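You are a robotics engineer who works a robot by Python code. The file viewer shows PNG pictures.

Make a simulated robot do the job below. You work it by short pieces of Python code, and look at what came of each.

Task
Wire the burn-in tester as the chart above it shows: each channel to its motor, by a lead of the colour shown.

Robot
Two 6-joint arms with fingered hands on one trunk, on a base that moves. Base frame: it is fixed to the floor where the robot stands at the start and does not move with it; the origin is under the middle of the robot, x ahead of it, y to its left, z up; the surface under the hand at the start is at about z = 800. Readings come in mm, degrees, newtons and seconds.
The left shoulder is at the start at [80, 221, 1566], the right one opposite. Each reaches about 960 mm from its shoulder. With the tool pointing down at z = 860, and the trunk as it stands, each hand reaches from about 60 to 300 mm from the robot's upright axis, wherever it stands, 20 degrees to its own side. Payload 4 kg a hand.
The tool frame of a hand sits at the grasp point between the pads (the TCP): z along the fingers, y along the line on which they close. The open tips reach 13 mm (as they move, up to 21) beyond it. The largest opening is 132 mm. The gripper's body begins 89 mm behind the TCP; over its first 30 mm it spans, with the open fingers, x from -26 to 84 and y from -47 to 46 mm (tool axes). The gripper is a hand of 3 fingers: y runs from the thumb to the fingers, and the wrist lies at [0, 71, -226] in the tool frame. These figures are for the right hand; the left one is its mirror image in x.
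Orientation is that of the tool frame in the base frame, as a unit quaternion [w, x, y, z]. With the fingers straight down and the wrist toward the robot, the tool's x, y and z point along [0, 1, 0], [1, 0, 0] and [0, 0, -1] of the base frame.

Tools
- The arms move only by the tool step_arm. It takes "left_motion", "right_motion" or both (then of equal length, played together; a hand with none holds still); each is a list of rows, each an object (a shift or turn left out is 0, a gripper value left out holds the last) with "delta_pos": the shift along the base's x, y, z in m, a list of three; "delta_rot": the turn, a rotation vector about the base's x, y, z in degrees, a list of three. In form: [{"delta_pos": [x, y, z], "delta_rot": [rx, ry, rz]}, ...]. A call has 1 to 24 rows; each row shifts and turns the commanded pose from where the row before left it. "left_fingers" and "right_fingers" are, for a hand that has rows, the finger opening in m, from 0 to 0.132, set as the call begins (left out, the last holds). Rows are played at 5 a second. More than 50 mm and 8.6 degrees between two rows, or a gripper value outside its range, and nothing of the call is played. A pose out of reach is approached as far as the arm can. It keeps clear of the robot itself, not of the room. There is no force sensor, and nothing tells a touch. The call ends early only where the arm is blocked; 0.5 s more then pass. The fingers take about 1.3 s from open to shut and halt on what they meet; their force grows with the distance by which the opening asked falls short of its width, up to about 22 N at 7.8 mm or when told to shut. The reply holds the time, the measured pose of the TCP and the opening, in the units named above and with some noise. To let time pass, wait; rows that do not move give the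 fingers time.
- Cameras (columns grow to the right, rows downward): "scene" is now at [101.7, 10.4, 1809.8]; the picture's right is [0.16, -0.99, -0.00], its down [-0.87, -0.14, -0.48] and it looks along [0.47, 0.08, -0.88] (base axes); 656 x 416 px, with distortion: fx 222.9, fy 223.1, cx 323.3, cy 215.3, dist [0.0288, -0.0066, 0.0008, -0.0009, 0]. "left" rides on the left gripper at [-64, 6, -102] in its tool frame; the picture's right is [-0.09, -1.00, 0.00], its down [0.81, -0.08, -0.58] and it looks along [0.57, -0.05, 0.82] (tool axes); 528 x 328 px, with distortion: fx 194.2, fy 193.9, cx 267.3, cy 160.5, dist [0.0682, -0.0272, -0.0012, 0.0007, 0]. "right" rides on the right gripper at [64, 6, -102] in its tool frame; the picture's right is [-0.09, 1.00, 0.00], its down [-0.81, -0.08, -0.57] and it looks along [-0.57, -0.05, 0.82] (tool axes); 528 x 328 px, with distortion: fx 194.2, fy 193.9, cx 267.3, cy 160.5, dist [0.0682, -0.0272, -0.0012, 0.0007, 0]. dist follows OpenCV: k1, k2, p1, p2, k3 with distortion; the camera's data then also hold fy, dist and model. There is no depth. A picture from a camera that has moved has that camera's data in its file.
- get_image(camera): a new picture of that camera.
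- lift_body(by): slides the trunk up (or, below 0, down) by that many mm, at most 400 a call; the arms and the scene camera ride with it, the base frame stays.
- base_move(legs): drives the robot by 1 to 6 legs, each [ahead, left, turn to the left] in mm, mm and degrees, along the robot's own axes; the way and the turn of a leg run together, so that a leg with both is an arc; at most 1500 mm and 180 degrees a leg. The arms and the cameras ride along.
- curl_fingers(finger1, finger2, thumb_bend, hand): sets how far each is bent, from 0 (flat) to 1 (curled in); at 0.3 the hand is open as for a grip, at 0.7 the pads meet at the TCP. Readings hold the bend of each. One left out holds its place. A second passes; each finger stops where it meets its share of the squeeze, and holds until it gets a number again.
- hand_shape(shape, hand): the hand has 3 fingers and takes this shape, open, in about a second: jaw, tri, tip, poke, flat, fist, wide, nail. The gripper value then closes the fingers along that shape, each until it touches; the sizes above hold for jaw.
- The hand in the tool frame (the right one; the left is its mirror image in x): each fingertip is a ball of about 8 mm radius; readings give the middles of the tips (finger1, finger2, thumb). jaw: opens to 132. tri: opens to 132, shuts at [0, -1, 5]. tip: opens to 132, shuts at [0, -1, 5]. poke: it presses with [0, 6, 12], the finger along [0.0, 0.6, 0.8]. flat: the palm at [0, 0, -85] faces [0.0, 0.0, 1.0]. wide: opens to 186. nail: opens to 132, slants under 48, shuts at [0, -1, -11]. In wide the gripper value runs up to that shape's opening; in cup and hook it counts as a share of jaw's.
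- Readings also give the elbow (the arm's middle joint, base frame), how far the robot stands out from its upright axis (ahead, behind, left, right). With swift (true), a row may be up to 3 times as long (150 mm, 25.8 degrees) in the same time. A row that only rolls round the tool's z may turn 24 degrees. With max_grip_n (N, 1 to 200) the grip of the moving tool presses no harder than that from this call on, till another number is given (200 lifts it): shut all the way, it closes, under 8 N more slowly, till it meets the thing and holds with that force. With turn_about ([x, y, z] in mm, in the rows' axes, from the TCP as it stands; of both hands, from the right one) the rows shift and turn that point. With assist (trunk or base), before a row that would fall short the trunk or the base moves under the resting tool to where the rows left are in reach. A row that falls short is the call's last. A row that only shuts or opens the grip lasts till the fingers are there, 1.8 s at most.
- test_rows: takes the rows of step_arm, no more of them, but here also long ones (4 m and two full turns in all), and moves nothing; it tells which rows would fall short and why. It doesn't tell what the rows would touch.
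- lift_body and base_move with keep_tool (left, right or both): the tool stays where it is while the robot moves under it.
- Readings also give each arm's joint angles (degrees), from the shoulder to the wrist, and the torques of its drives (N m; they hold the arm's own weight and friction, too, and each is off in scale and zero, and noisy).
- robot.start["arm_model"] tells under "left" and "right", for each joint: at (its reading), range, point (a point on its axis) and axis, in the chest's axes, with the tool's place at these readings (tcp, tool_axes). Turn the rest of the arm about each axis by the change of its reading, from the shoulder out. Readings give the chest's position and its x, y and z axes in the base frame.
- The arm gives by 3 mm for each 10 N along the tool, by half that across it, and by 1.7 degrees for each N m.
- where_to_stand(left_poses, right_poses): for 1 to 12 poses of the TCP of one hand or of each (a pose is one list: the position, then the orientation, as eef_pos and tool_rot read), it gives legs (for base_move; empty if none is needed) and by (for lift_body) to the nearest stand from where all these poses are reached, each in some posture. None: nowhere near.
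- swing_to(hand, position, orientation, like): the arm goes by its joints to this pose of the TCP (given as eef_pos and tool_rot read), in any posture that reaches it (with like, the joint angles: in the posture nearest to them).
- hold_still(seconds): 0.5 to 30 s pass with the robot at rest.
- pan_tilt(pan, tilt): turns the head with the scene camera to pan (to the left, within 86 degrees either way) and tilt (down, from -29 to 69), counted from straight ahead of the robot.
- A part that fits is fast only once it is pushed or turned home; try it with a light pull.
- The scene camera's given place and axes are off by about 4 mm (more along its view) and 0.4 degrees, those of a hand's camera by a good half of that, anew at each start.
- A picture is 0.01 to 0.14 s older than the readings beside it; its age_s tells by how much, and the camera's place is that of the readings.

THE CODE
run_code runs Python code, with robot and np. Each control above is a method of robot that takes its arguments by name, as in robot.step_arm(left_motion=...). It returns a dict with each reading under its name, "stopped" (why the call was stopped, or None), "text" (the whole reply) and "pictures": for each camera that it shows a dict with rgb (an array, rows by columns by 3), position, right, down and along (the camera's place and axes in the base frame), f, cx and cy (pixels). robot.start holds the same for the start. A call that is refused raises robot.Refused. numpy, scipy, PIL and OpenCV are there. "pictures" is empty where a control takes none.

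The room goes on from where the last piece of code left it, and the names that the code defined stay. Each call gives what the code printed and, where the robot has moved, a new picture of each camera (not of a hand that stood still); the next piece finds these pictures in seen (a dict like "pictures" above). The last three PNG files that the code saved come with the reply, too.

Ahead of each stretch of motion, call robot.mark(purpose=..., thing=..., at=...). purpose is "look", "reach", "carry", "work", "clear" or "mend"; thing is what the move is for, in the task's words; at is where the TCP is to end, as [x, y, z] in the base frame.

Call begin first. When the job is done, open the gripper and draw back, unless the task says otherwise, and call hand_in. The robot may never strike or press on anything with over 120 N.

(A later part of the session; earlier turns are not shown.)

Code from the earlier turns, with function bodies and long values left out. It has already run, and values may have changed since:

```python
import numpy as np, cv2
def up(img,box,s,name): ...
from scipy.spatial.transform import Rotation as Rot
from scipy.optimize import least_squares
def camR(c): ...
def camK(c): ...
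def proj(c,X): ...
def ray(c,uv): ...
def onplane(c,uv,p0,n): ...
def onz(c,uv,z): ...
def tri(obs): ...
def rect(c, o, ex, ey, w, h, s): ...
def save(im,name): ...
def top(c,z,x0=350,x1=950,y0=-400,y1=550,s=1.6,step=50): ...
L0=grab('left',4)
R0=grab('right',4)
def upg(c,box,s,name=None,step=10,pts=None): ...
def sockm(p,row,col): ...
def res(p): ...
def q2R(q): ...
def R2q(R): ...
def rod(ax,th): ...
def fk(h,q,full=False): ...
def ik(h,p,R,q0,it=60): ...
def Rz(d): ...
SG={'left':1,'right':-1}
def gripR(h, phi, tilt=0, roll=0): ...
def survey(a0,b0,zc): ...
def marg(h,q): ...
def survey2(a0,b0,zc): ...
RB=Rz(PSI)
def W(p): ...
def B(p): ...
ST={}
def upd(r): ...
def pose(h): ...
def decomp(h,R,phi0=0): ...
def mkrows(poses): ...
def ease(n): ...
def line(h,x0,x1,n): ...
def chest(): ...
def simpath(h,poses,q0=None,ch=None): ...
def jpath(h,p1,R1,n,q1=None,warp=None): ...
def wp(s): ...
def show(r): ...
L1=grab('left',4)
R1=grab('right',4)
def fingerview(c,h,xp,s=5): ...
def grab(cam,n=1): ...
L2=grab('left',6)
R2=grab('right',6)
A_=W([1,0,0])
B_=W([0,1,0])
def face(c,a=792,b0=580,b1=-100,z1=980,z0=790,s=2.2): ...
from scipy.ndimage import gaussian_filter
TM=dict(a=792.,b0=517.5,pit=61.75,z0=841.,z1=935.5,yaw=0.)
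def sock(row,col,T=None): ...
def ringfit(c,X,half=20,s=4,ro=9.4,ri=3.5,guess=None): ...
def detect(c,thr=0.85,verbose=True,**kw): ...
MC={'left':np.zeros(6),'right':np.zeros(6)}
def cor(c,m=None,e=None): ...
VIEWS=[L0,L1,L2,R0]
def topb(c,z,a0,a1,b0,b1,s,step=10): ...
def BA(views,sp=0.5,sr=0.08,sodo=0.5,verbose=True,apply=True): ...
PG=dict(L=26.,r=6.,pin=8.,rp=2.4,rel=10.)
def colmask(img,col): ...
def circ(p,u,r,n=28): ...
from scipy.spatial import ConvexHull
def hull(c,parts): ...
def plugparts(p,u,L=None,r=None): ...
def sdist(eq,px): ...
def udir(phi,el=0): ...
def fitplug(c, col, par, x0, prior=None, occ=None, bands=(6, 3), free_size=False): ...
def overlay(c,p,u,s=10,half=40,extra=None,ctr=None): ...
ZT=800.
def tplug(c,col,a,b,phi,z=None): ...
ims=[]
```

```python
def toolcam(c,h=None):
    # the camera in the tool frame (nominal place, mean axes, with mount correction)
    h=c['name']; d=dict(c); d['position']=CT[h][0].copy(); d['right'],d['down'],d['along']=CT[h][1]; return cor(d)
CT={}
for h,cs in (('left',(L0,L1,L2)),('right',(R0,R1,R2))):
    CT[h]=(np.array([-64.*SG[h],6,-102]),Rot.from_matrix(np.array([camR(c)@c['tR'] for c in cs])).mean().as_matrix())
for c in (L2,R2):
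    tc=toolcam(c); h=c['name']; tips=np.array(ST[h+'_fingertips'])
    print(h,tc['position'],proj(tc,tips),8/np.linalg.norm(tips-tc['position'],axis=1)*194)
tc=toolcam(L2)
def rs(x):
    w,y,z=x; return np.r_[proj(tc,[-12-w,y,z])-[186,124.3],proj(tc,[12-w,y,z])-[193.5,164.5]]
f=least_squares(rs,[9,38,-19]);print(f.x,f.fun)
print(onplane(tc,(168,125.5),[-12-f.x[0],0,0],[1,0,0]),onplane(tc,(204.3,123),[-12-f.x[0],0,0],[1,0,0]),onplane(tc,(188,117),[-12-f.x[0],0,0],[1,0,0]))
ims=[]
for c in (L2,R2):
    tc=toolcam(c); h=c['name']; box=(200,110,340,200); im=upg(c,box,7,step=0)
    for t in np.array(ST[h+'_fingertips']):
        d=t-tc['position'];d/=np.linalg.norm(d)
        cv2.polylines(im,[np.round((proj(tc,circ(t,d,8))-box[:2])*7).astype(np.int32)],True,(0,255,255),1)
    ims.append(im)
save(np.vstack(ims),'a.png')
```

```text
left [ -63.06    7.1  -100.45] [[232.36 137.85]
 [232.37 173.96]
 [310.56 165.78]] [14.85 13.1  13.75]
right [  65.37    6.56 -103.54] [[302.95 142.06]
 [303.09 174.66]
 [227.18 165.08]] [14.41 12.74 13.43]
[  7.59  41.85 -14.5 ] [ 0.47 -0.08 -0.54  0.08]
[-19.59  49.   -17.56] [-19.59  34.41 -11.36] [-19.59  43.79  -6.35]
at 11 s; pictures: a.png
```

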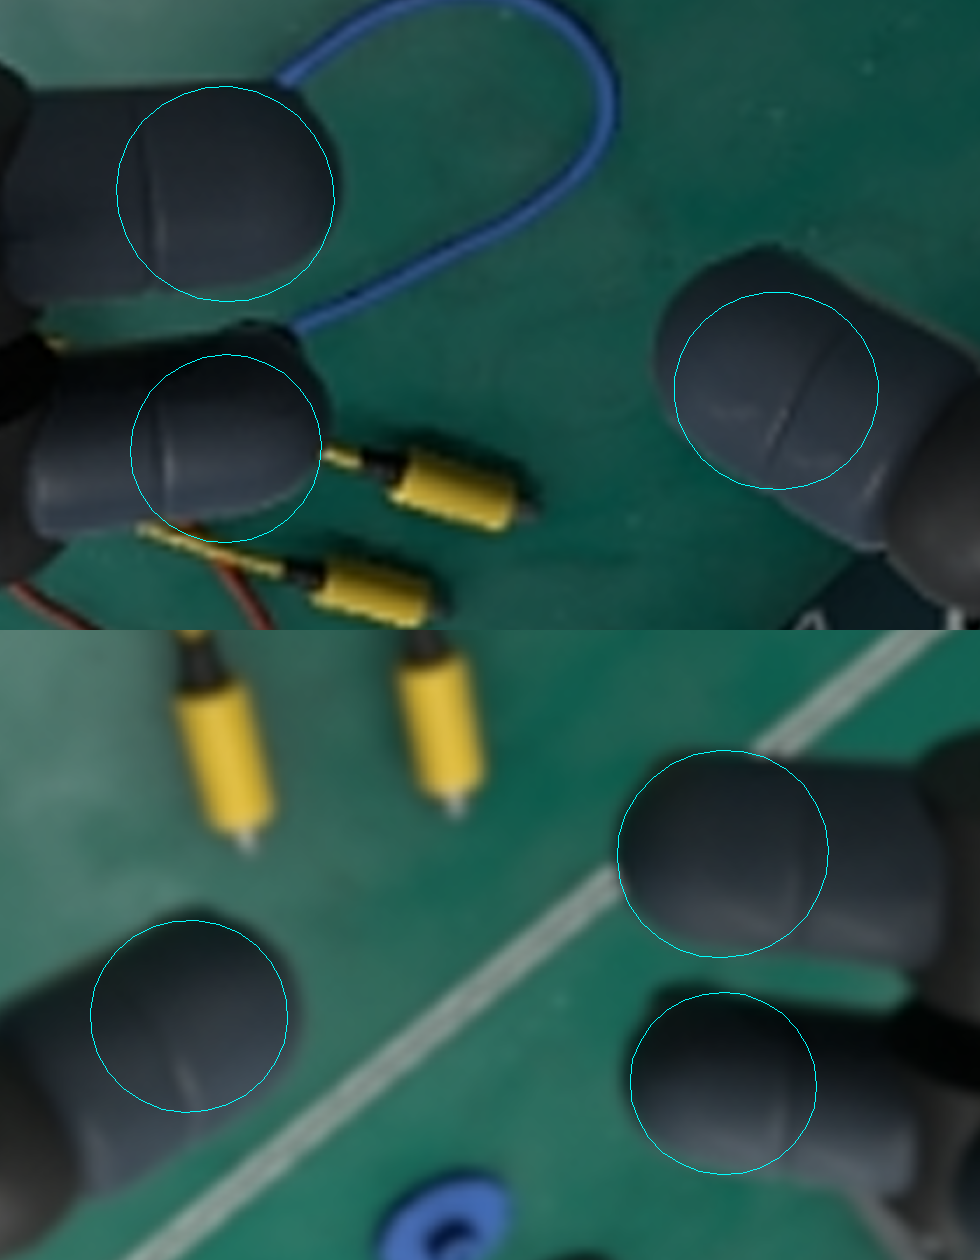

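```python
tc=toolcam(L2)
for nm,uv,rpx in (('thumb tip',(308.3,161.2),15),('thumb joint',(343,180),17.5),('f1 tip',(234.5,136.5),14.5),('f2 tip',(234.6,170.8),12.7)):
    xp={'t':0}.get(nm[0],-12 if nm[1]=='1' else 12)
    X=onplane(tc,uv,[xp,0,0],[1,0,0]); d=np.linalg.norm(X-tc['position'])
    a1=np.arccos(ray(tc,uv)@ray(tc,(uv[0],uv[1]+rpx))); print(nm,X,d*np.sin(a1))
tc=toolcam(R2); upg(R2,(150,135,260,225),11,'a.png',step=5)
```

```text
thumb tip [  0.   -22.42  -8.54] 8.672710585154617
thumb joint [  0.   -38.04 -23.19] 8.928695221343016
f1 tip [-12.    20.14  -8.47] 7.722014190449505
f2 tip [12.   20.23 -7.77] 7.667906271754231
at 11 s; pictures: a.png
```

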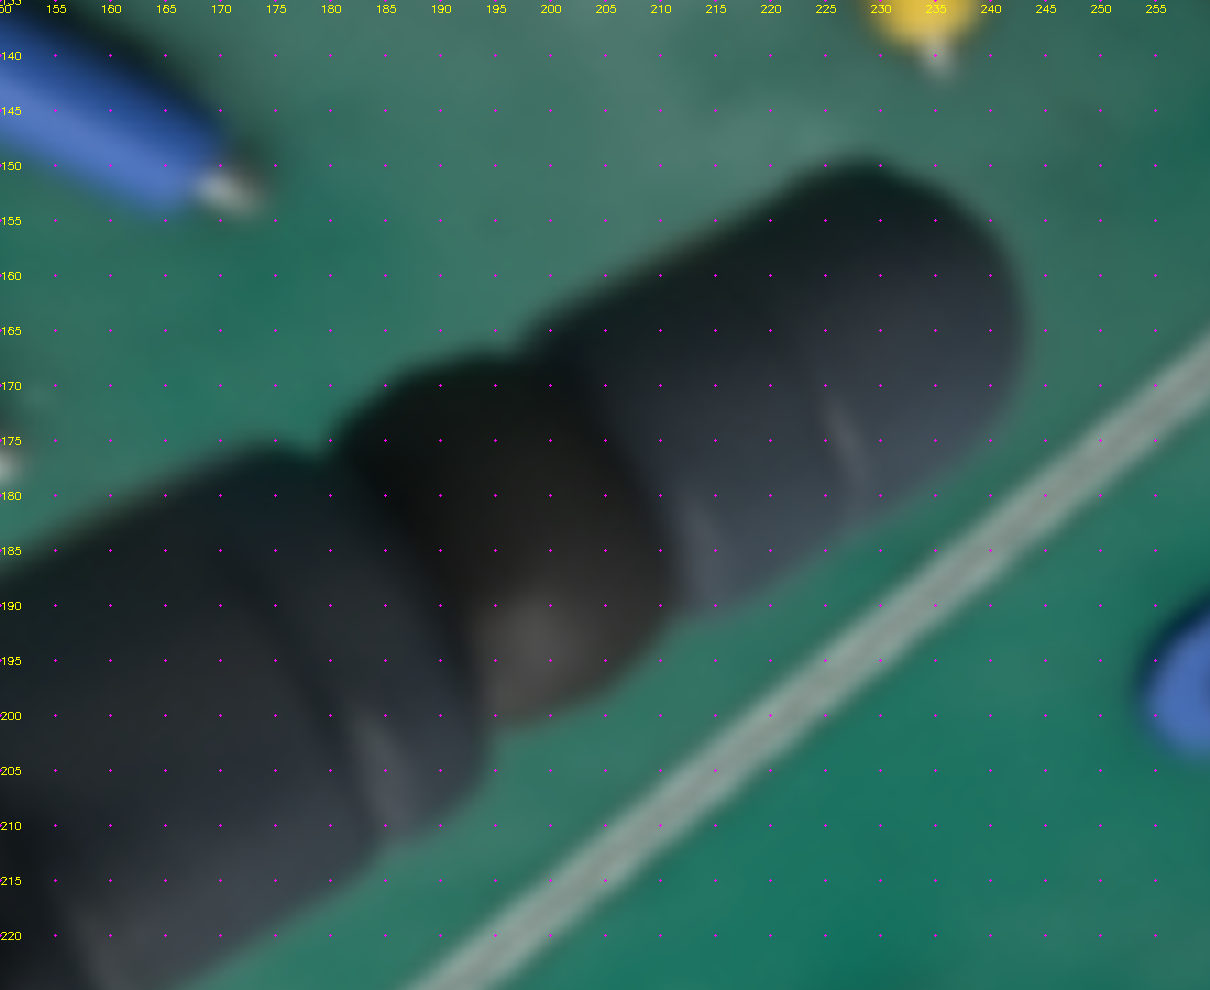

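```python
def cpose(c):
    h=c['name']; R=camR(c).T@CT[h][1]; return c['position']-R@CT[h][0],R
def toX(h,p,R,phi0=None):
    Rb=RB.T@R; ph=np.degrees(np.arctan2(*(Rb[:2,0]*SG[h])[::-1]))
    x=decomp(h,Rb,ph); ref=90*SG[h] if phi0 is None else phi0
    x[0]=(x[0]-ref+180)%360-180+ref
    return np.r_[B(p),x]
def fromX(h,X): return W(X[:3]),RB@gripR(h,*X[3:])
CMD={'left':toX('left',*cpose(L2)),'right':toX('right',*cpose(R2))}
print(CMD)
def plan(h,way,v=35,w=8.0,v0=None,v1=None,blend=25,start=None):
    pts=[CMD[h].copy() if start is None else start]+[np.array(x,float) for x in way]
    # round the corners
    def L(a,b): return max(np.linalg.norm((b-a)[:3]),np.linalg.norm((b-a)[3:])*2,1e-6)
    D=[pts[0]]
    def seg(a,b):
        for s in np.linspace(0,1,max(2,int(L(a,b)/1.0)+1))[1:]: D.append(a+(b-a)*s)
    for i in range(1,len(pts)-1):
        a,b,c=pts[i-1:i+2]; p=b+(a-b)*min(0.45,blend/L(a,b)); q=b+(c-b)*min(0.45,blend/L(b,c))
        seg(D[-1],p)
        for s in np.linspace(0,1,25)[1:]: D.append((1-s)**2*p+2*s*(1-s)*b+s*s*q)
    seg(D[-1],pts[-1]); D=np.array(D)
    dp=np.linalg.norm(np.diff(D[:,:3],axis=0),axis=1); Rs=Rot.from_matrix(np.array([gripR(h,*x[3:]) for x in D]))
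    dr=np.degrees((Rs[1:]*Rs[:-1].inv()).magnitude())
    s=np.cumsum(dp)-dp/2; S=dp.sum()
    v0=v*0.5 if v0 is None else v0; v1=v*0.35 if v1 is None else v1
    vl=np.minimum(v,np.minimum(v0+0.45*s,v1+0.45*(S-s)))
    t=np.r_[0,np.cumsum(np.maximum(np.maximum(dp/vl,dr/w),1e-9))]
    n=max(1,int(np.ceil(t[-1]-1e-6))); tt=np.linspace(0,t[-1],n+1)
    return np.array([np.interp(tt,t,D[:,k]) for k in range(6)]).T
def check(h,Xs,verbose=False):
    o=simpath(h,[fromX(h,x) for x in Xs])
    if verbose: print(np.c_[Xs,o].round(0))
    return o[:,6].min(),o[:,7].max()
LOG=[]
def play(h,Xs,fingers=None,test=True,**kw):
    rows=mkrows([fromX(h,x) for x in Xs]); r=None
    nch=int(np.ceil(len(rows)/24)); ch=int(np.ceil(len(rows)/nch))
    if test:
        tr=rows if len(rows)<=24 else mkrows([fromX(h,x) for x in list(Xs[:-1][::int(np.ceil(len(rows)/23))])+[Xs[-1]]])
        t=robot.test_rows(**{h+'_motion':tr})['text']
        if 'every row is in reach' not in t: raise RuntimeError('not moved: '+t)
    for i in range(0,len(rows),ch):
        a={h+'_motion':rows[i:i+ch]}
        if fingers is not None: a[h+'_fingers']=fingers/1000
        r=upd(robot.step_arm(**a,**kw)); LOG.append(r['text'])
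        CMD[h]=Xs[min(i+ch,len(rows))].copy()
        if r['stopped'] or 'short' in r['text']:
            print('STOP',r['text']); raise RuntimeError('stopped')
    return r
def go(h,way,fingers=None,test=True,kw={},**pk): return play(h,plan(h,way,**pk),fingers,test,**kw)
def stat(h,c=None):
    s=f"{h} t={ST['time']} cmd {CMD[h].round(1)} read-cmd {(toX(h,*pose(h),CMD[h][3])-CMD[h]).round(1)}"
    if c is not None: s+=f" cam-cmd {(toX(h,*cpose(c),CMD[h][3])-CMD[h]).round(2)}"
    print(s+f"\n   w={ST[h+'_gripper_width']} tips={ST[h+'_fingertips']} bend={ST[h+'_bend']} tq={ST[h+'_joint torques']}")
TILT=5.
def graspX(h,a,b,phi,dz=0,out=8.8,tilt=None,roll=0,side=0):
    tilt=TILT if tilt is None else tilt
    R=gripR(h,phi,tilt,roll); mid=np.array([a,b,ZT+8+12*np.sin(np.radians(tilt))+dz])-udir(phi)*out
    return np.r_[mid+R@np.array([0,0.5+side,10.3]),phi,tilt,roll]
G=graspX('left',612.65,425.1,-69.7);print(G)
robot.mark(purpose='reach',thing='red lead, first plug',at=W(G[:3]).round().tolist())
go('left',[G+[0,0,45,0,0,0],G+[0,0,18,0,0,0]],fingers=21)
c=grab('left',3);stat('left',c)
x,e,im=tplug(c,'r',612.65,425.1,-69.7);print(x,e);save(im,'a.png')
c['det']=detect(cor(c),half=16)
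upg(c,(0,0,528,328),3,'b.png',step=0)
```

```text
{'left': array([641.96, 431.74, 916.7 , -70.91,   7.11,  -0.02]), 'right': array([ 642.83,  -87.25,  924.92, -116.11,    7.08,   23.87])}
[609.44 432.34 798.79 -69.7    5.     0.  ]
left t=12.4 cmd [609.4 432.3 816.8 -69.7   5.    0. ] read-cmd [ 0.   0.4 -1.8  0.1  0.1  0.2] cam-cmd [ 0.21  1.48 -0.08  0.01 -0.06  0.13]
   w=20.6 tips=[[-11.3, 18.3, -11.2], [10.9, 18.6, -10.6], [-0.3, -19.9, -12.5]] bend=[0.69, 0.69, 0.48] tq=[-1.34, 1.95, -0.05, 4.55, 0.04, 0.66, -0.07]
[611.98 425.82 -69.87] 0.12367171100728423
0 4 0.98 [0.26 0.01]
at 12 s; pictures: scene, left, a.png, b.png
```

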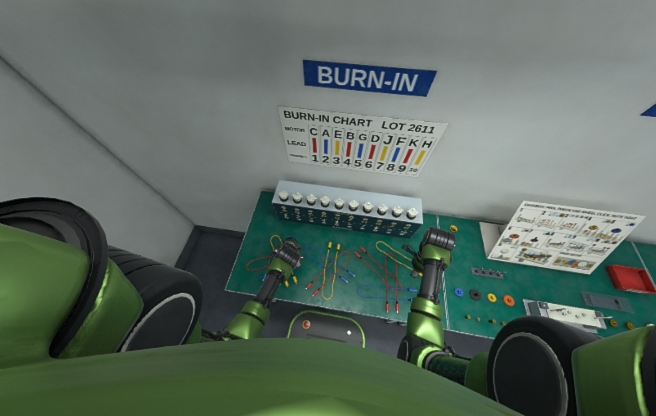

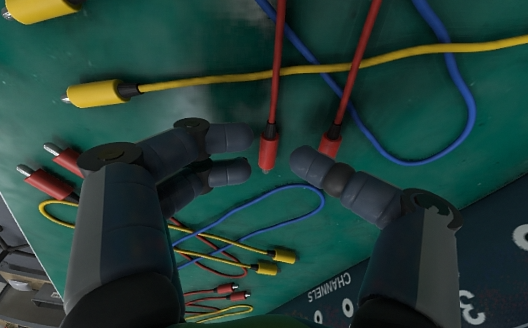

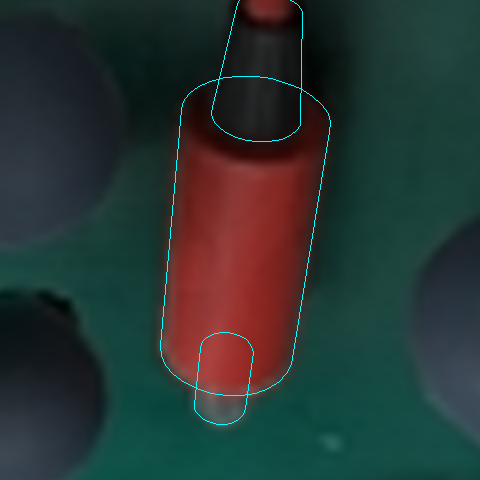

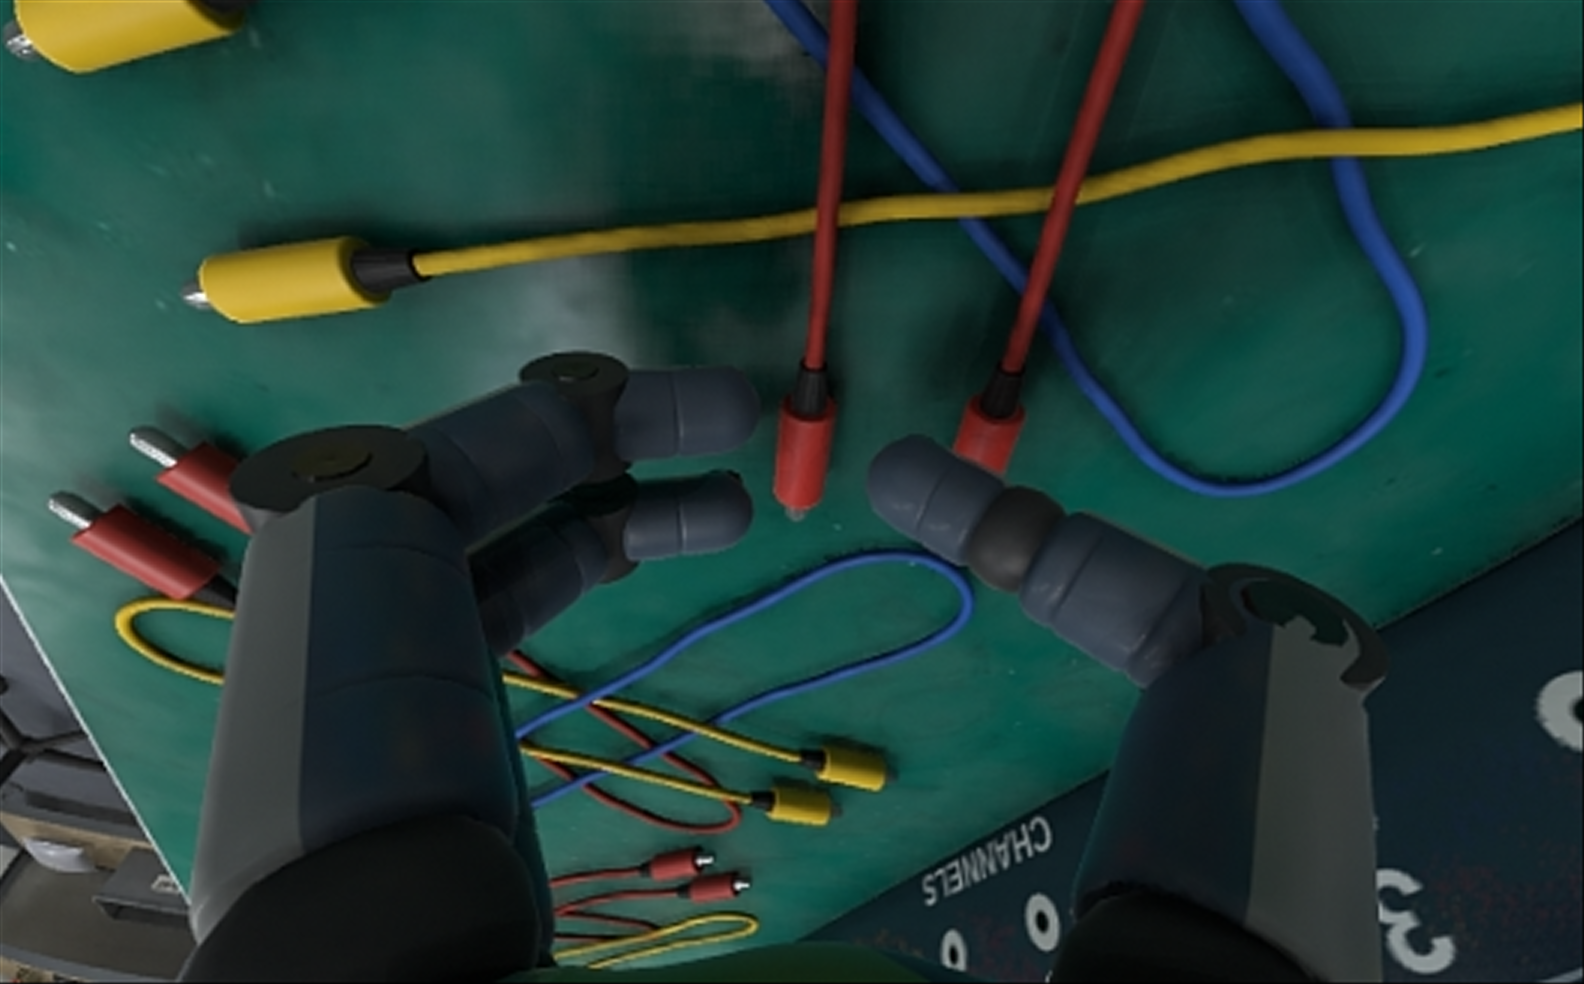

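```python
CMD['left']=toX('left',*cpose(c),CMD['left'][3])
G=graspX('left',*x,dz=-1.0)
go('left',[G],v=10,v0=10,v1=5)
c=grab('left',3);stat('left',c)
x2,e,im=tplug(c,'r',*x);print(x2,e)
upg(c,(170,100,370,220),7,'b.png',step=0)
```

```text
left t=13.7 cmd [608.8 433.1 797.8 -69.9   5.    0. ] read-cmd [-0.1 -1.4  0.5  0.2  0.1  0.2] cam-cmd [ 0.98 -1.55  0.93  0.27  0.01  0.27]
   w=20.5 tips=[[-11.3, 18.3, -11.2], [10.9, 18.6, -10.6], [-0.2, -19.1, -12.7]] bend=[0.7, 0.69, 0.48] tq=[-2.51, 1.24, -0.31, 2.36, 0.46, 0.55, 0.02]
[612.28 425.34 -69.57] 0.14561747309466866
at 14 s; pictures: scene, left, b.png
```

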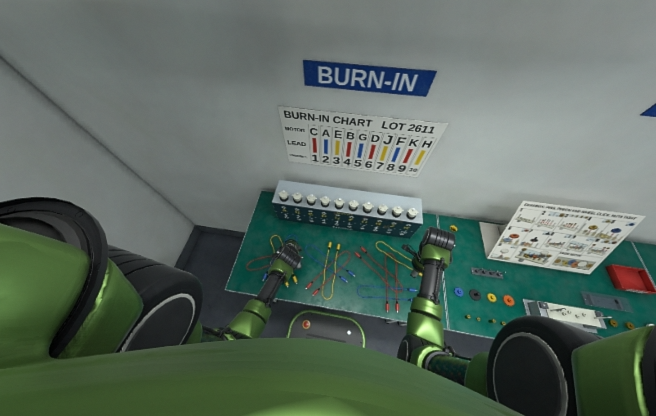

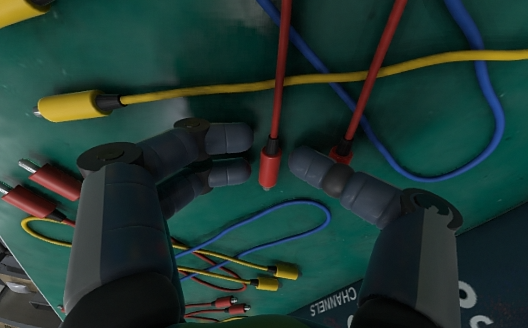

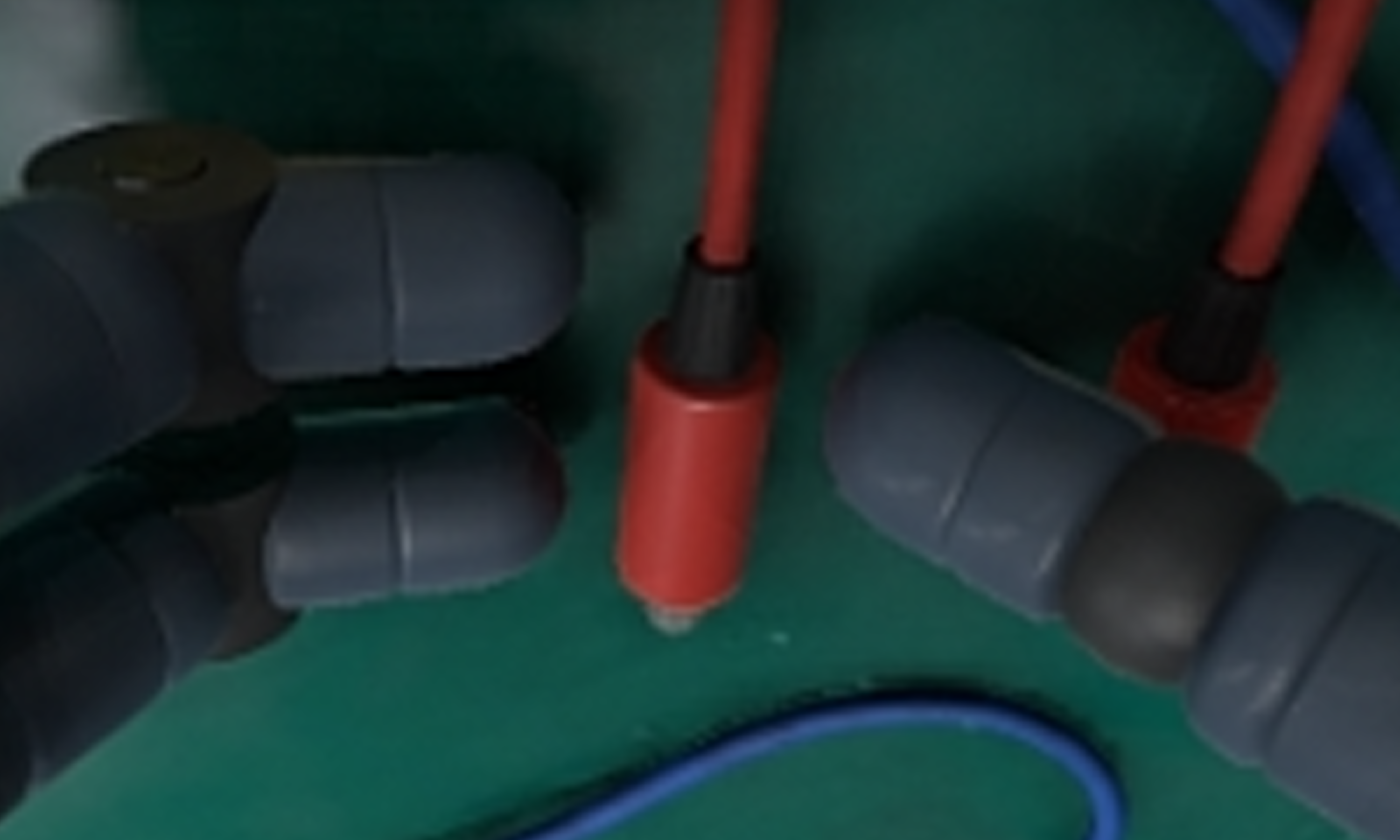

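```python
go('left',[CMD['left']+np.r_[-1.2*udir(-69.9),0,0,0]],test=False)
r=upd(robot.step_arm(left_motion=[{'delta_pos':[0,0,0]}],left_fingers=0.0,max_grip_n=5))
c=grab('left',3);stat('left',c)
x2,e,im=tplug(c,'r',*x);print(x2,e)
upg(c,(170,100,370,220),7,'b.png',step=0)
```

```text
left t=15.6 cmd [608.4 434.2 797.8 -69.9   5.    0. ] read-cmd [ 0.7 -2.2  0.6  0.1 -0.1  0. ] cam-cmd [ 2.11 -3.01  2.19  0.01  0.08  0.1 ]
   w=6.6 tips=[[-11.1, 10.8, -10.7], [11.3, 11.3, -9.4], [-0.4, -11.9, -12.0]] bend=[0.73, 0.73, 0.55] tq=[-0.24, -0.02, -0.93, 1.43, 0.41, 0.09, -0.21]
[613.36 423.76 -62.21] 0.31484251989917245
at 16 s; pictures: scene, left, b.png
```

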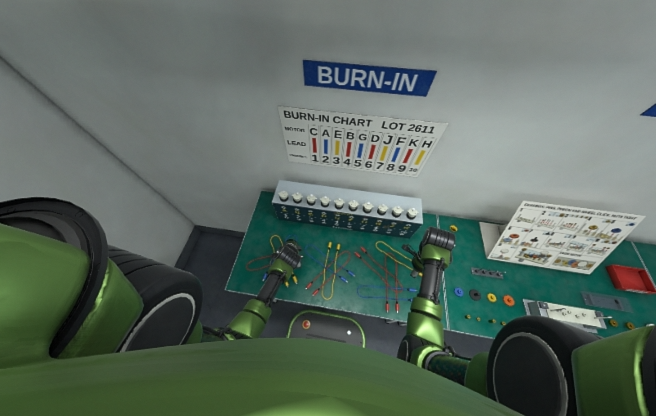

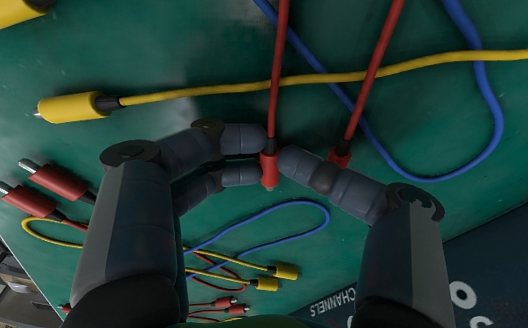

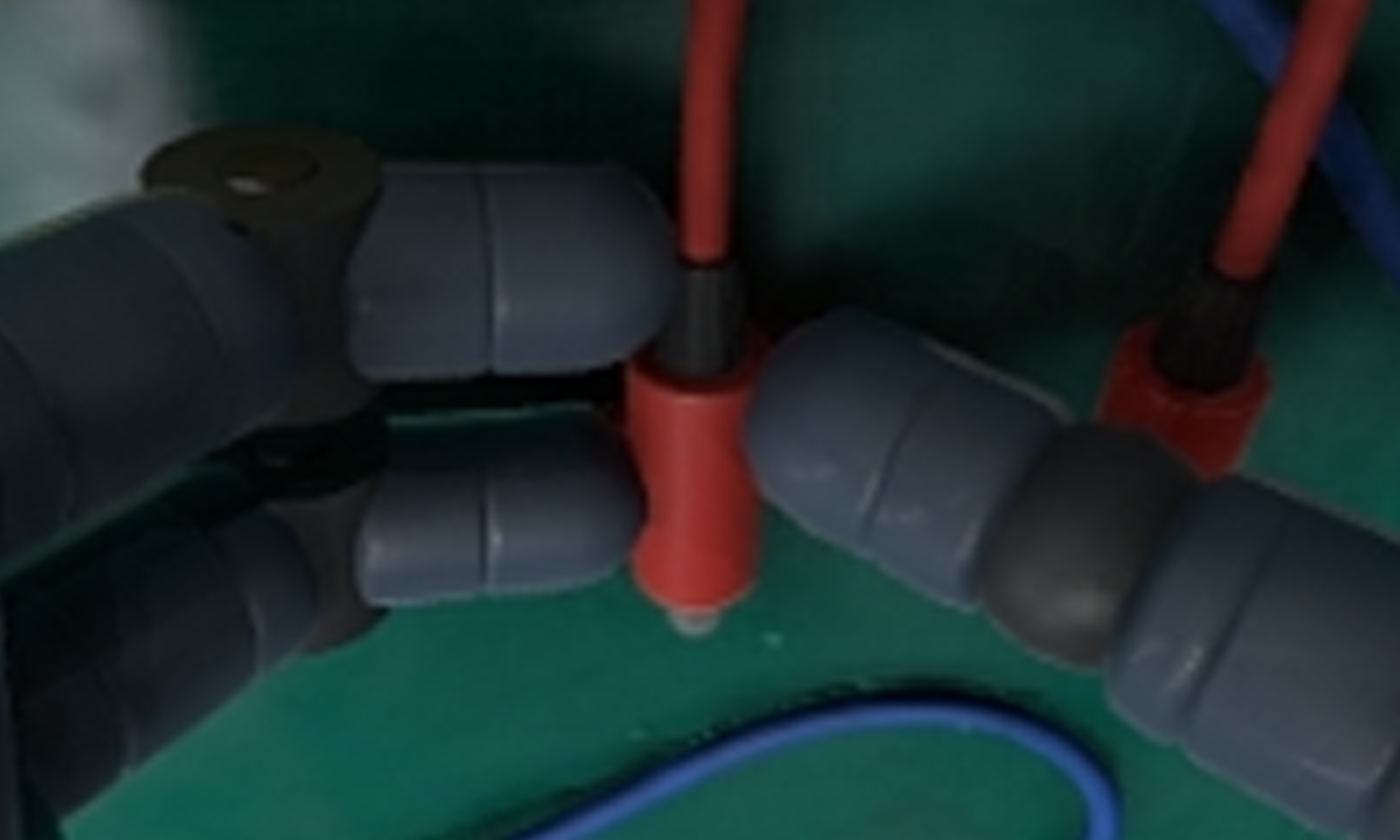

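```python
robot.mark(purpose='carry',thing='red lead to channel 1',at=W([772,522,832]).round().tolist())
X=CMD['left']
play('left',[X+[0,0,d,0,0,0] for d in (0,6,14,22,34,48)],test=False)
c=grab('left',3);stat('left',c)
upg(c,(170,100,370,220),7,'b.png',step=0)
```

```text
left t=18.2 cmd [608.4 434.2 845.8 -69.9   5.    0. ] read-cmd [-1.   0.2 -1.7  0.2 -0.1 -0.3] cam-cmd [-1.86 -1.97 -1.09  0.16  0.03 -0.08]
   w=5.8 tips=[[-11.1, 10.8, -10.7], [11.3, 11.3, -9.4], [-0.4, -11.9, -12.0]] bend=[0.73, 0.73, 0.55] tq=[-0.43, 1.88, 0.04, 6.33, 0.19, 0.62, -0.07]
at 18 s; pictures: scene, left, b.png
```

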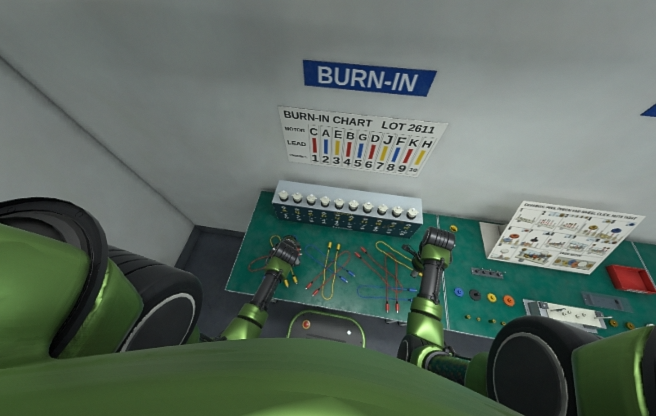

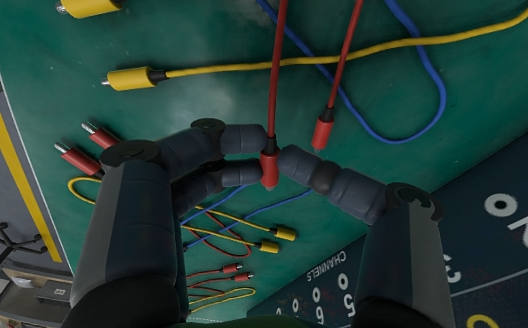

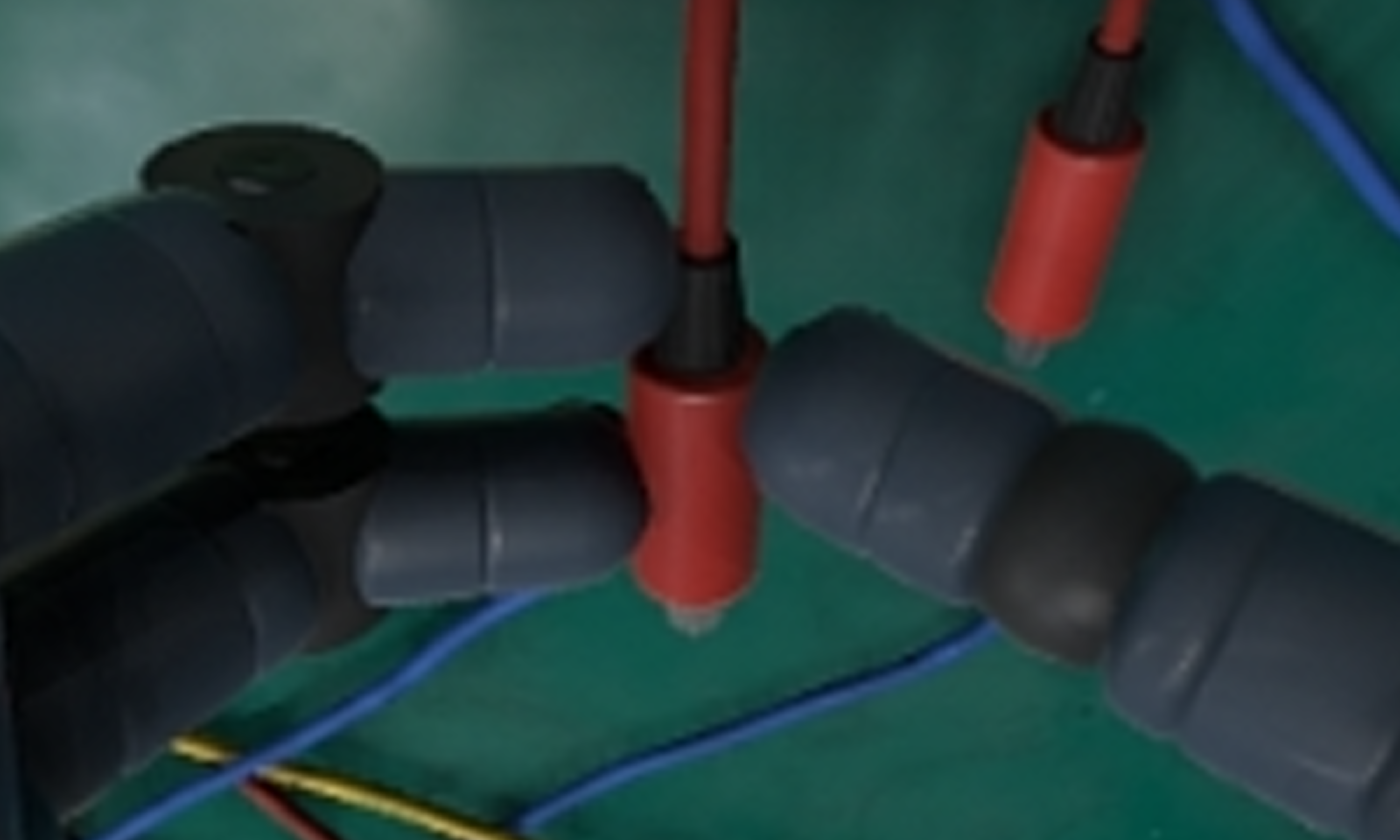

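```python
HELD0=c
def cast(o,d,p,u,G):
    # ray-cast plug parts; returns part id and normal.  ids: 1 body side,2 rear face,3 relief,4 pin,5 cable,6 front face
    n=len(d); best=np.full(n,np.inf); pid=np.zeros(n,int); N=np.zeros((n,3))
    oc=o-p; os_=oc@u; ds=d@u; op=oc-os_*u; dp=d-ds[:,None]*u
    A0=(dp*dp).sum(1);B0=dp@op;C0=op@op
    def put(t,ok,k,nn):
        ok=ok&(t<best)&(t>0); best[ok]=t[ok]; pid[ok]=k; N[ok]=nn[ok] if nn.ndim==2 else nn
    def cone(s0,s1,r0,r1,k):
        m=(r1-r0)/(s1-s0); e=r0+m*(os_-s0); f=m*ds
        A=A0-f*f;Bq=B0-e*f;C=C0-e*e; disc=Bq*Bq-A*C
        t=(-Bq-np.sqrt(np.maximum(disc,0)))/A; s=os_+t*ds
        nn=op+t[:,None]*dp; nn/=np.linalg.norm(nn,axis=1)[:,None]+1e-9
        put(t,(disc>0)&(s>=s0)&(s<=s1),k,nn)
    def disc(s0,r,k,sg):
        t=(s0-os_)/np.where(np.abs(ds)<1e-9,1e-9,ds); q=op+t[:,None]*dp; put(t,(q*q).sum(1)<r*r,k,sg*u)
    L=G['L']/2
    cone(-L,L,G['r'],G['r'],1);disc(-L,G['r'],2,-1);disc(L,G['r'],6,1)
    cone(-L-G['rel'],-L,G['r1'],G['r0'],3);disc(-L-G['rel'],G['r1'],3,-1)
    cone(L,L+G['pin']-G['rp'],G['rp'],G['rp'],4)
    cs=oc-(L+G['pin']-G['rp'])*u; b=d@cs; dd=b*b-(cs@cs-G['rp']**2); t=-b-np.sqrt(np.maximum(dd,0)); put(t,dd>0,4,(cs+t[:,None]*d)/G['rp'])
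    cone(-L-G['rel']-30,-L-G['rel'],2.,2.,5)
    return pid,N
PG.update(r0=3.7,r1=2.7)
def photofit(c,par,x0,prior,occ=None,band=3.0,ss=3,G=None,it=2,steps=None,blur=None):
    img=c['rgb'].astype(float); x=np.array(x0,float); G0=G or PG
    blur=(0.55 if c['name']=='left' else 1.0) if blur is None else blur
    def PU(x):
        o=par(x); return (o[0],o[1],o[2] if len(o)>2 else G0)
    for k in range(it):
        p,u,G=PU(x); pp=plugparts(p,u)
        hs=[hull(c,pp[q]) for q in ('body','pin','rel')]; V=np.vstack([h_[0] for h_ in hs])
        lo=np.maximum(V.min(0)-band-4,0).astype(int);hi=np.minimum(V.max(0)+band+5,[img.shape[1],img.shape[0]]).astype(int)
        I,J=np.meshgrid(np.arange(lo[0],hi[0]),np.arange(lo[1],hi[1])); px=np.c_[I.ravel(),J.ravel()].astype(float)
        keep=np.min([sdist(h_[1],px) for h_ in hs],0)<band
        if occ is not None: keep&=~occ[J.ravel(),I.ravel()]
        Is,Js=np.meshgrid((np.arange(I.shape[1]*ss)+0.5)/ss-0.5+lo[0],(np.arange(I.shape[0]*ss)+0.5)/ss-0.5+lo[1])
        d=ray(c,np.c_[Is.ravel(),Js.ravel()]); Y=img[J.ravel(),I.ravel()][keep]
        xn=((Is-Is.mean())/20).ravel();yn=((Js-Js.mean())/20).ravel()
        def feats(x):
            p,u,G=PU(x); pid,N=cast(c['position'],d,p,u,G)
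            e1=np.cross(u,c['along']);e1/=np.linalg.norm(e1);e2=np.cross(u,e1); n1=N@e1;n2=N@e2
            b=(pid==0)*1.;s=(pid==1)*1.
            F=np.stack([b,b*xn,b*yn,b*yn*yn,b*xn*yn,s,s*n1,s*n2,s*n1*n2,s*yn,(pid==2)|(pid==6),pid==3,pid==4,(pid==4)*n2,pid==5],-1).astype(np.float32).reshape(Is.shape+(-1,))
            F=gaussian_filter(F,(blur*ss,blur*ss,0),truncate=3)[ss//2::ss,ss//2::ss]
            return F.reshape(-1,F.shape[-1])[keep].astype(float)
        w=np.ones(len(Y))
        def res(x,full=False):
            F=feats(x); Fw=F*w[:,None]; co=np.linalg.solve(Fw.T@Fw+1e-4*np.eye(F.shape[1]),Fw.T@(Y*w[:,None])); r=(F@co-Y)
            return r if full else np.r_[(r*w[:,None]).ravel()/25,prior(x)]
        st=np.array(steps if steps is not None else [0.25]*len(x))
        for j in range(5):
            r=res(x,True); e=np.linalg.norm(r,axis=1); w=1/np.sqrt(1+(e/18)**2)
            r0=res(x); Jm=np.array([(res(x+st[i]*np.eye(len(x))[i])-res(x-st[i]*np.eye(len(x))[i]))/(2*st[i]) for i in range(len(x))]).T
            H=Jm.T@Jm; dx=-np.linalg.solve(H,Jm.T@r0); x=x+dx
            if np.abs(dx/st).max()<0.15: break
    return x,np.sqrt(np.diag(np.linalg.inv(H))),float(np.sqrt(np.mean(r**2)))
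# shape of the plug from a free one on the mat (the twin, in this picture, and the earlier views)
import time;t0=time.time()
ks=['L','r','pin','rp','rel','r0','r1']
for cc,g in ((L2,(648.5,441.8,-66.5)),(L2,(612.7,425,-69.6)),(L0,(612.8,424.8,-69.5)),(c,(646.5,440,-66.5))):
    g=tplug(cc,'r',*g)[0]
    x0=np.r_[g,[PG[k] for k in ks]]
    out=photofit(cor(cc),lambda x:(W([x[0],x[1],806]),RB@udir(x[2]),dict(zip(ks,x[3:]))),x0,lambda x:(x-x0)/np.array([3,3,5]+[1.5]*7),steps=[.25,.25,1]+[.25]*7)
    print(out,time.time()-t0)
```

```text
(array([648.41, 442.05, -67.19,  24.94,   6.01,   8.1 ,   2.53,  10.38,   3.66,   3.09]), array([0.1 , 0.1 , 0.32, 0.17, 0.11, 0.53, 0.53, 0.26, 0.43, 0.46]), 7.196578641753841) 6.56320858001709
(array([612.81, 425.22, -69.79,  25.22,   5.87,   8.15,   2.4 ,  10.17,   4.1 ,   3.04]), array([0.08, 0.09, 0.28, 0.2 , 0.08, 0.61, 0.26, 0.32, 0.24, 0.29]), 8.618065540845205) 12.716768980026245
(array([612.85, 424.6 , -69.76,  25.38,   6.23,   8.48,   1.59,  10.5 ,   4.75,   2.98]), array([0.15, 0.15, 0.44, 0.28, 0.21, 0.37, 0.28, 0.56, 0.72, 0.79]), 7.501881835726555) 18.497374534606934
(array([648.27, 440.19, -67.94,  23.71,   6.19,   8.15,   2.54,   9.73,   3.81,   3.31]), array([0.09, 0.09, 0.27, 0.15, 0.09, 0.4 , 0.36, 0.23, 0.36, 0.46]), 6.25927039601896) 25.13340735435486
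at 18 s; pictures: none, as the robot has not moved
```

```python
PG.update(L=25.,r=6.,pin=8.,rp=2.5,rel=10.,r0=4.,r1=3.)
def hpar(h):
    def par(x):
        y,p=np.radians(x[3:5]); return np.array([SG[h]*x[0],x[1],x[2]]),np.array([SG[h]*np.cos(y)*np.cos(p),np.sin(y)*np.cos(p),np.sin(p)])
    return par
def fingerocc(c):
    h=c['name'];tc=toolcam(c); occ=np.zeros(c['rgb'].shape[:2],np.uint8)
    for t,r in zip(np.array(c['tips']),(8.6,8.6,9.6)):
        t=t+TOFF[h]; d=t-tc['position'];d/=np.linalg.norm(d)
        e=t+np.array([0,np.sign(t[1])*15,-3 if t[1]>0 else -13])
        v,_=hull(tc,[circ(t,d,r),circ(e,d,r),circ(t+[0,0,3],d,r-1.5)]); cv2.fillConvexPoly(occ,np.round(v).astype(np.int32),1)
    return occ>0
TOFF={'left':np.array([0,0,2.2]),'right':np.array([0,0,0.])}
def inhand(c,col,x0=None,sd=(3,2,1.5,6,2.5),name=None,fast=False):
    h=c['name'];tc=toolcam(c);par=hpar(h)
    x0=np.array([8.5,0,-6,-6,TILT] if x0 is None else x0,float); sd=np.array(sd)
    occ=fingerocc(c)
    x1,e=fitplug(tc,col,par,x0,prior=lambda x:(x-x0)/sd*np.array([.5,.5,3,.5,3]),occ=occ,bands=(7,3))
    x,s,e=photofit(tc,par,x1,lambda x:(x-x0)/sd*2,occ=occ,steps=[.25,.25,.25,1,1],ss=3)
    im=overlay(tc,*par(x),s=9,half=40)
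    print('inhand',x,'sd',s,'rms',round(e,1),'sil',x1)
    if name: save(im,name)
    return x,im
c['tips']=ST['left_fingertips']
t0=time.time()
xa,im1=inhand(c,'r',sd=(5,5,6,10,10))
xb,im2=inhand(c,'r');print(time.time()-t0)
o=fingerocc(c);cc=dict(c);cc['rgb']=(c['rgb']*(1-0.5*o[...,None])).astype(np.uint8)
save(np.hstack([im1,overlay(toolcam(cc),*hpar('left')(xb),s=9,half=40)]),'a.png')
```

```text
inhand [ 9.16 -0.76 -3.92 -4.79  3.54] sd [0.25 0.07 0.3  0.21 0.35] rms 7.8 sil [ 9.91 -0.74 -3.59 -4.6   7.54]
inhand [ 8.15 -0.6  -5.13 -4.92  4.34] sd [0.22 0.06 0.27 0.21 0.33] rms 7.9 sil [ 8.25 -0.49 -5.17 -4.48  5.36]
6.283852577209473
at 18 s; pictures: a.png
```

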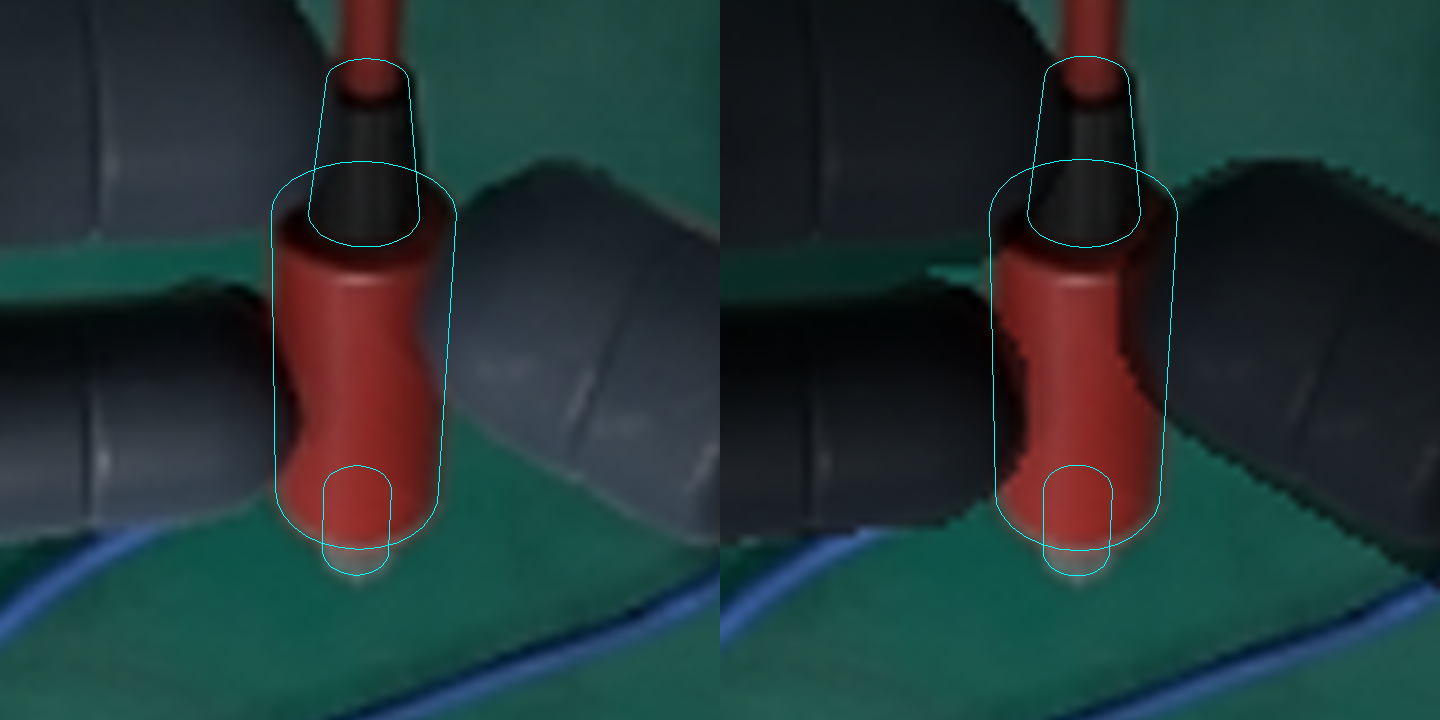

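```python
def insX(h,xh,S,gap,mintilt=6.5,roll=0):
    # hand pose (bench) that puts the held plug's pin tip 'gap' mm before the face at socket S (bench)
    p,u=hpar(h)(xh); tip=p+u*(PG['L']/2+PG['pin']); ax=udir(TM['yaw'])
    f=least_squares(lambda v:gripR(h,v[0],v[1],roll)@u-ax,[0,5]); ph,t=f.x; t=max(t,mintilt)
    R=gripR(h,ph,t,roll)
    return np.r_[S-ax*gap-R@tip,ph,t,roll]
XH=np.array([8.0,-0.6,-5.4,-4.9,4.5])
S=B(sock(0,0)); P=insX('left',XH,S,20); print(S,P)
X=CMD['left']
way=[np.r_[(X[:2]*0.5+P[:2]*0.5),868,(X[3]+P[3])/2,6,0],P+[-20,0,6,0,0,0],P]
Xs=plan('left',way,v=30,blend=50);print(len(Xs),check('left',Xs))
play('left',Xs,fingers=0,max_grip_n=12)
c=grab('left',4);c['tips']=ST['left_fingertips'];stat('left',c)
c['det']=detect(cor(c),half=16)
upg(c,(0,0,528,328),3,'b.png',step=0)
xb,im=inhand(c,'r',XH,name='a.png')
```

```text
[793.15 521.84 839.34] [745.3  521.76 832.36  -4.75   6.5    0.  ]
11 (np.float64(35.474160376242054), np.float64(0.009147067572865975))
left t=20.7 cmd [745.3 521.8 832.4  -4.8   6.5   0. ] read-cmd [-2.6 -1.3 -0.5  0.3  0.1 -0. ] cam-cmd [-0.88 -0.82  1.36  0.09  0.01  0.09]
   w=5.3 tips=[[-12.2, 10.0, -11.0], [11.9, 10.5, -9.9], [-0.2, -11.2, -12.9]] bend=[0.74, 0.73, 0.56] tq=[-1.15, 11.89, -0.1, 4.91, -0.27, 0.28, -0.02]
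0 0 0.98 [-0.04  0.34]
0 3 0.97 [-0.82 -0.47]
inhand [ 8.19 -0.68 -5.3  -5.34  4.59] sd [0.28 0.1  0.34 0.29 0.46] rms 4.7 sil [ 7.92 -0.46 -5.26 -4.62  4.66]
at 21 s; pictures: scene, left, b.png, a.png
```

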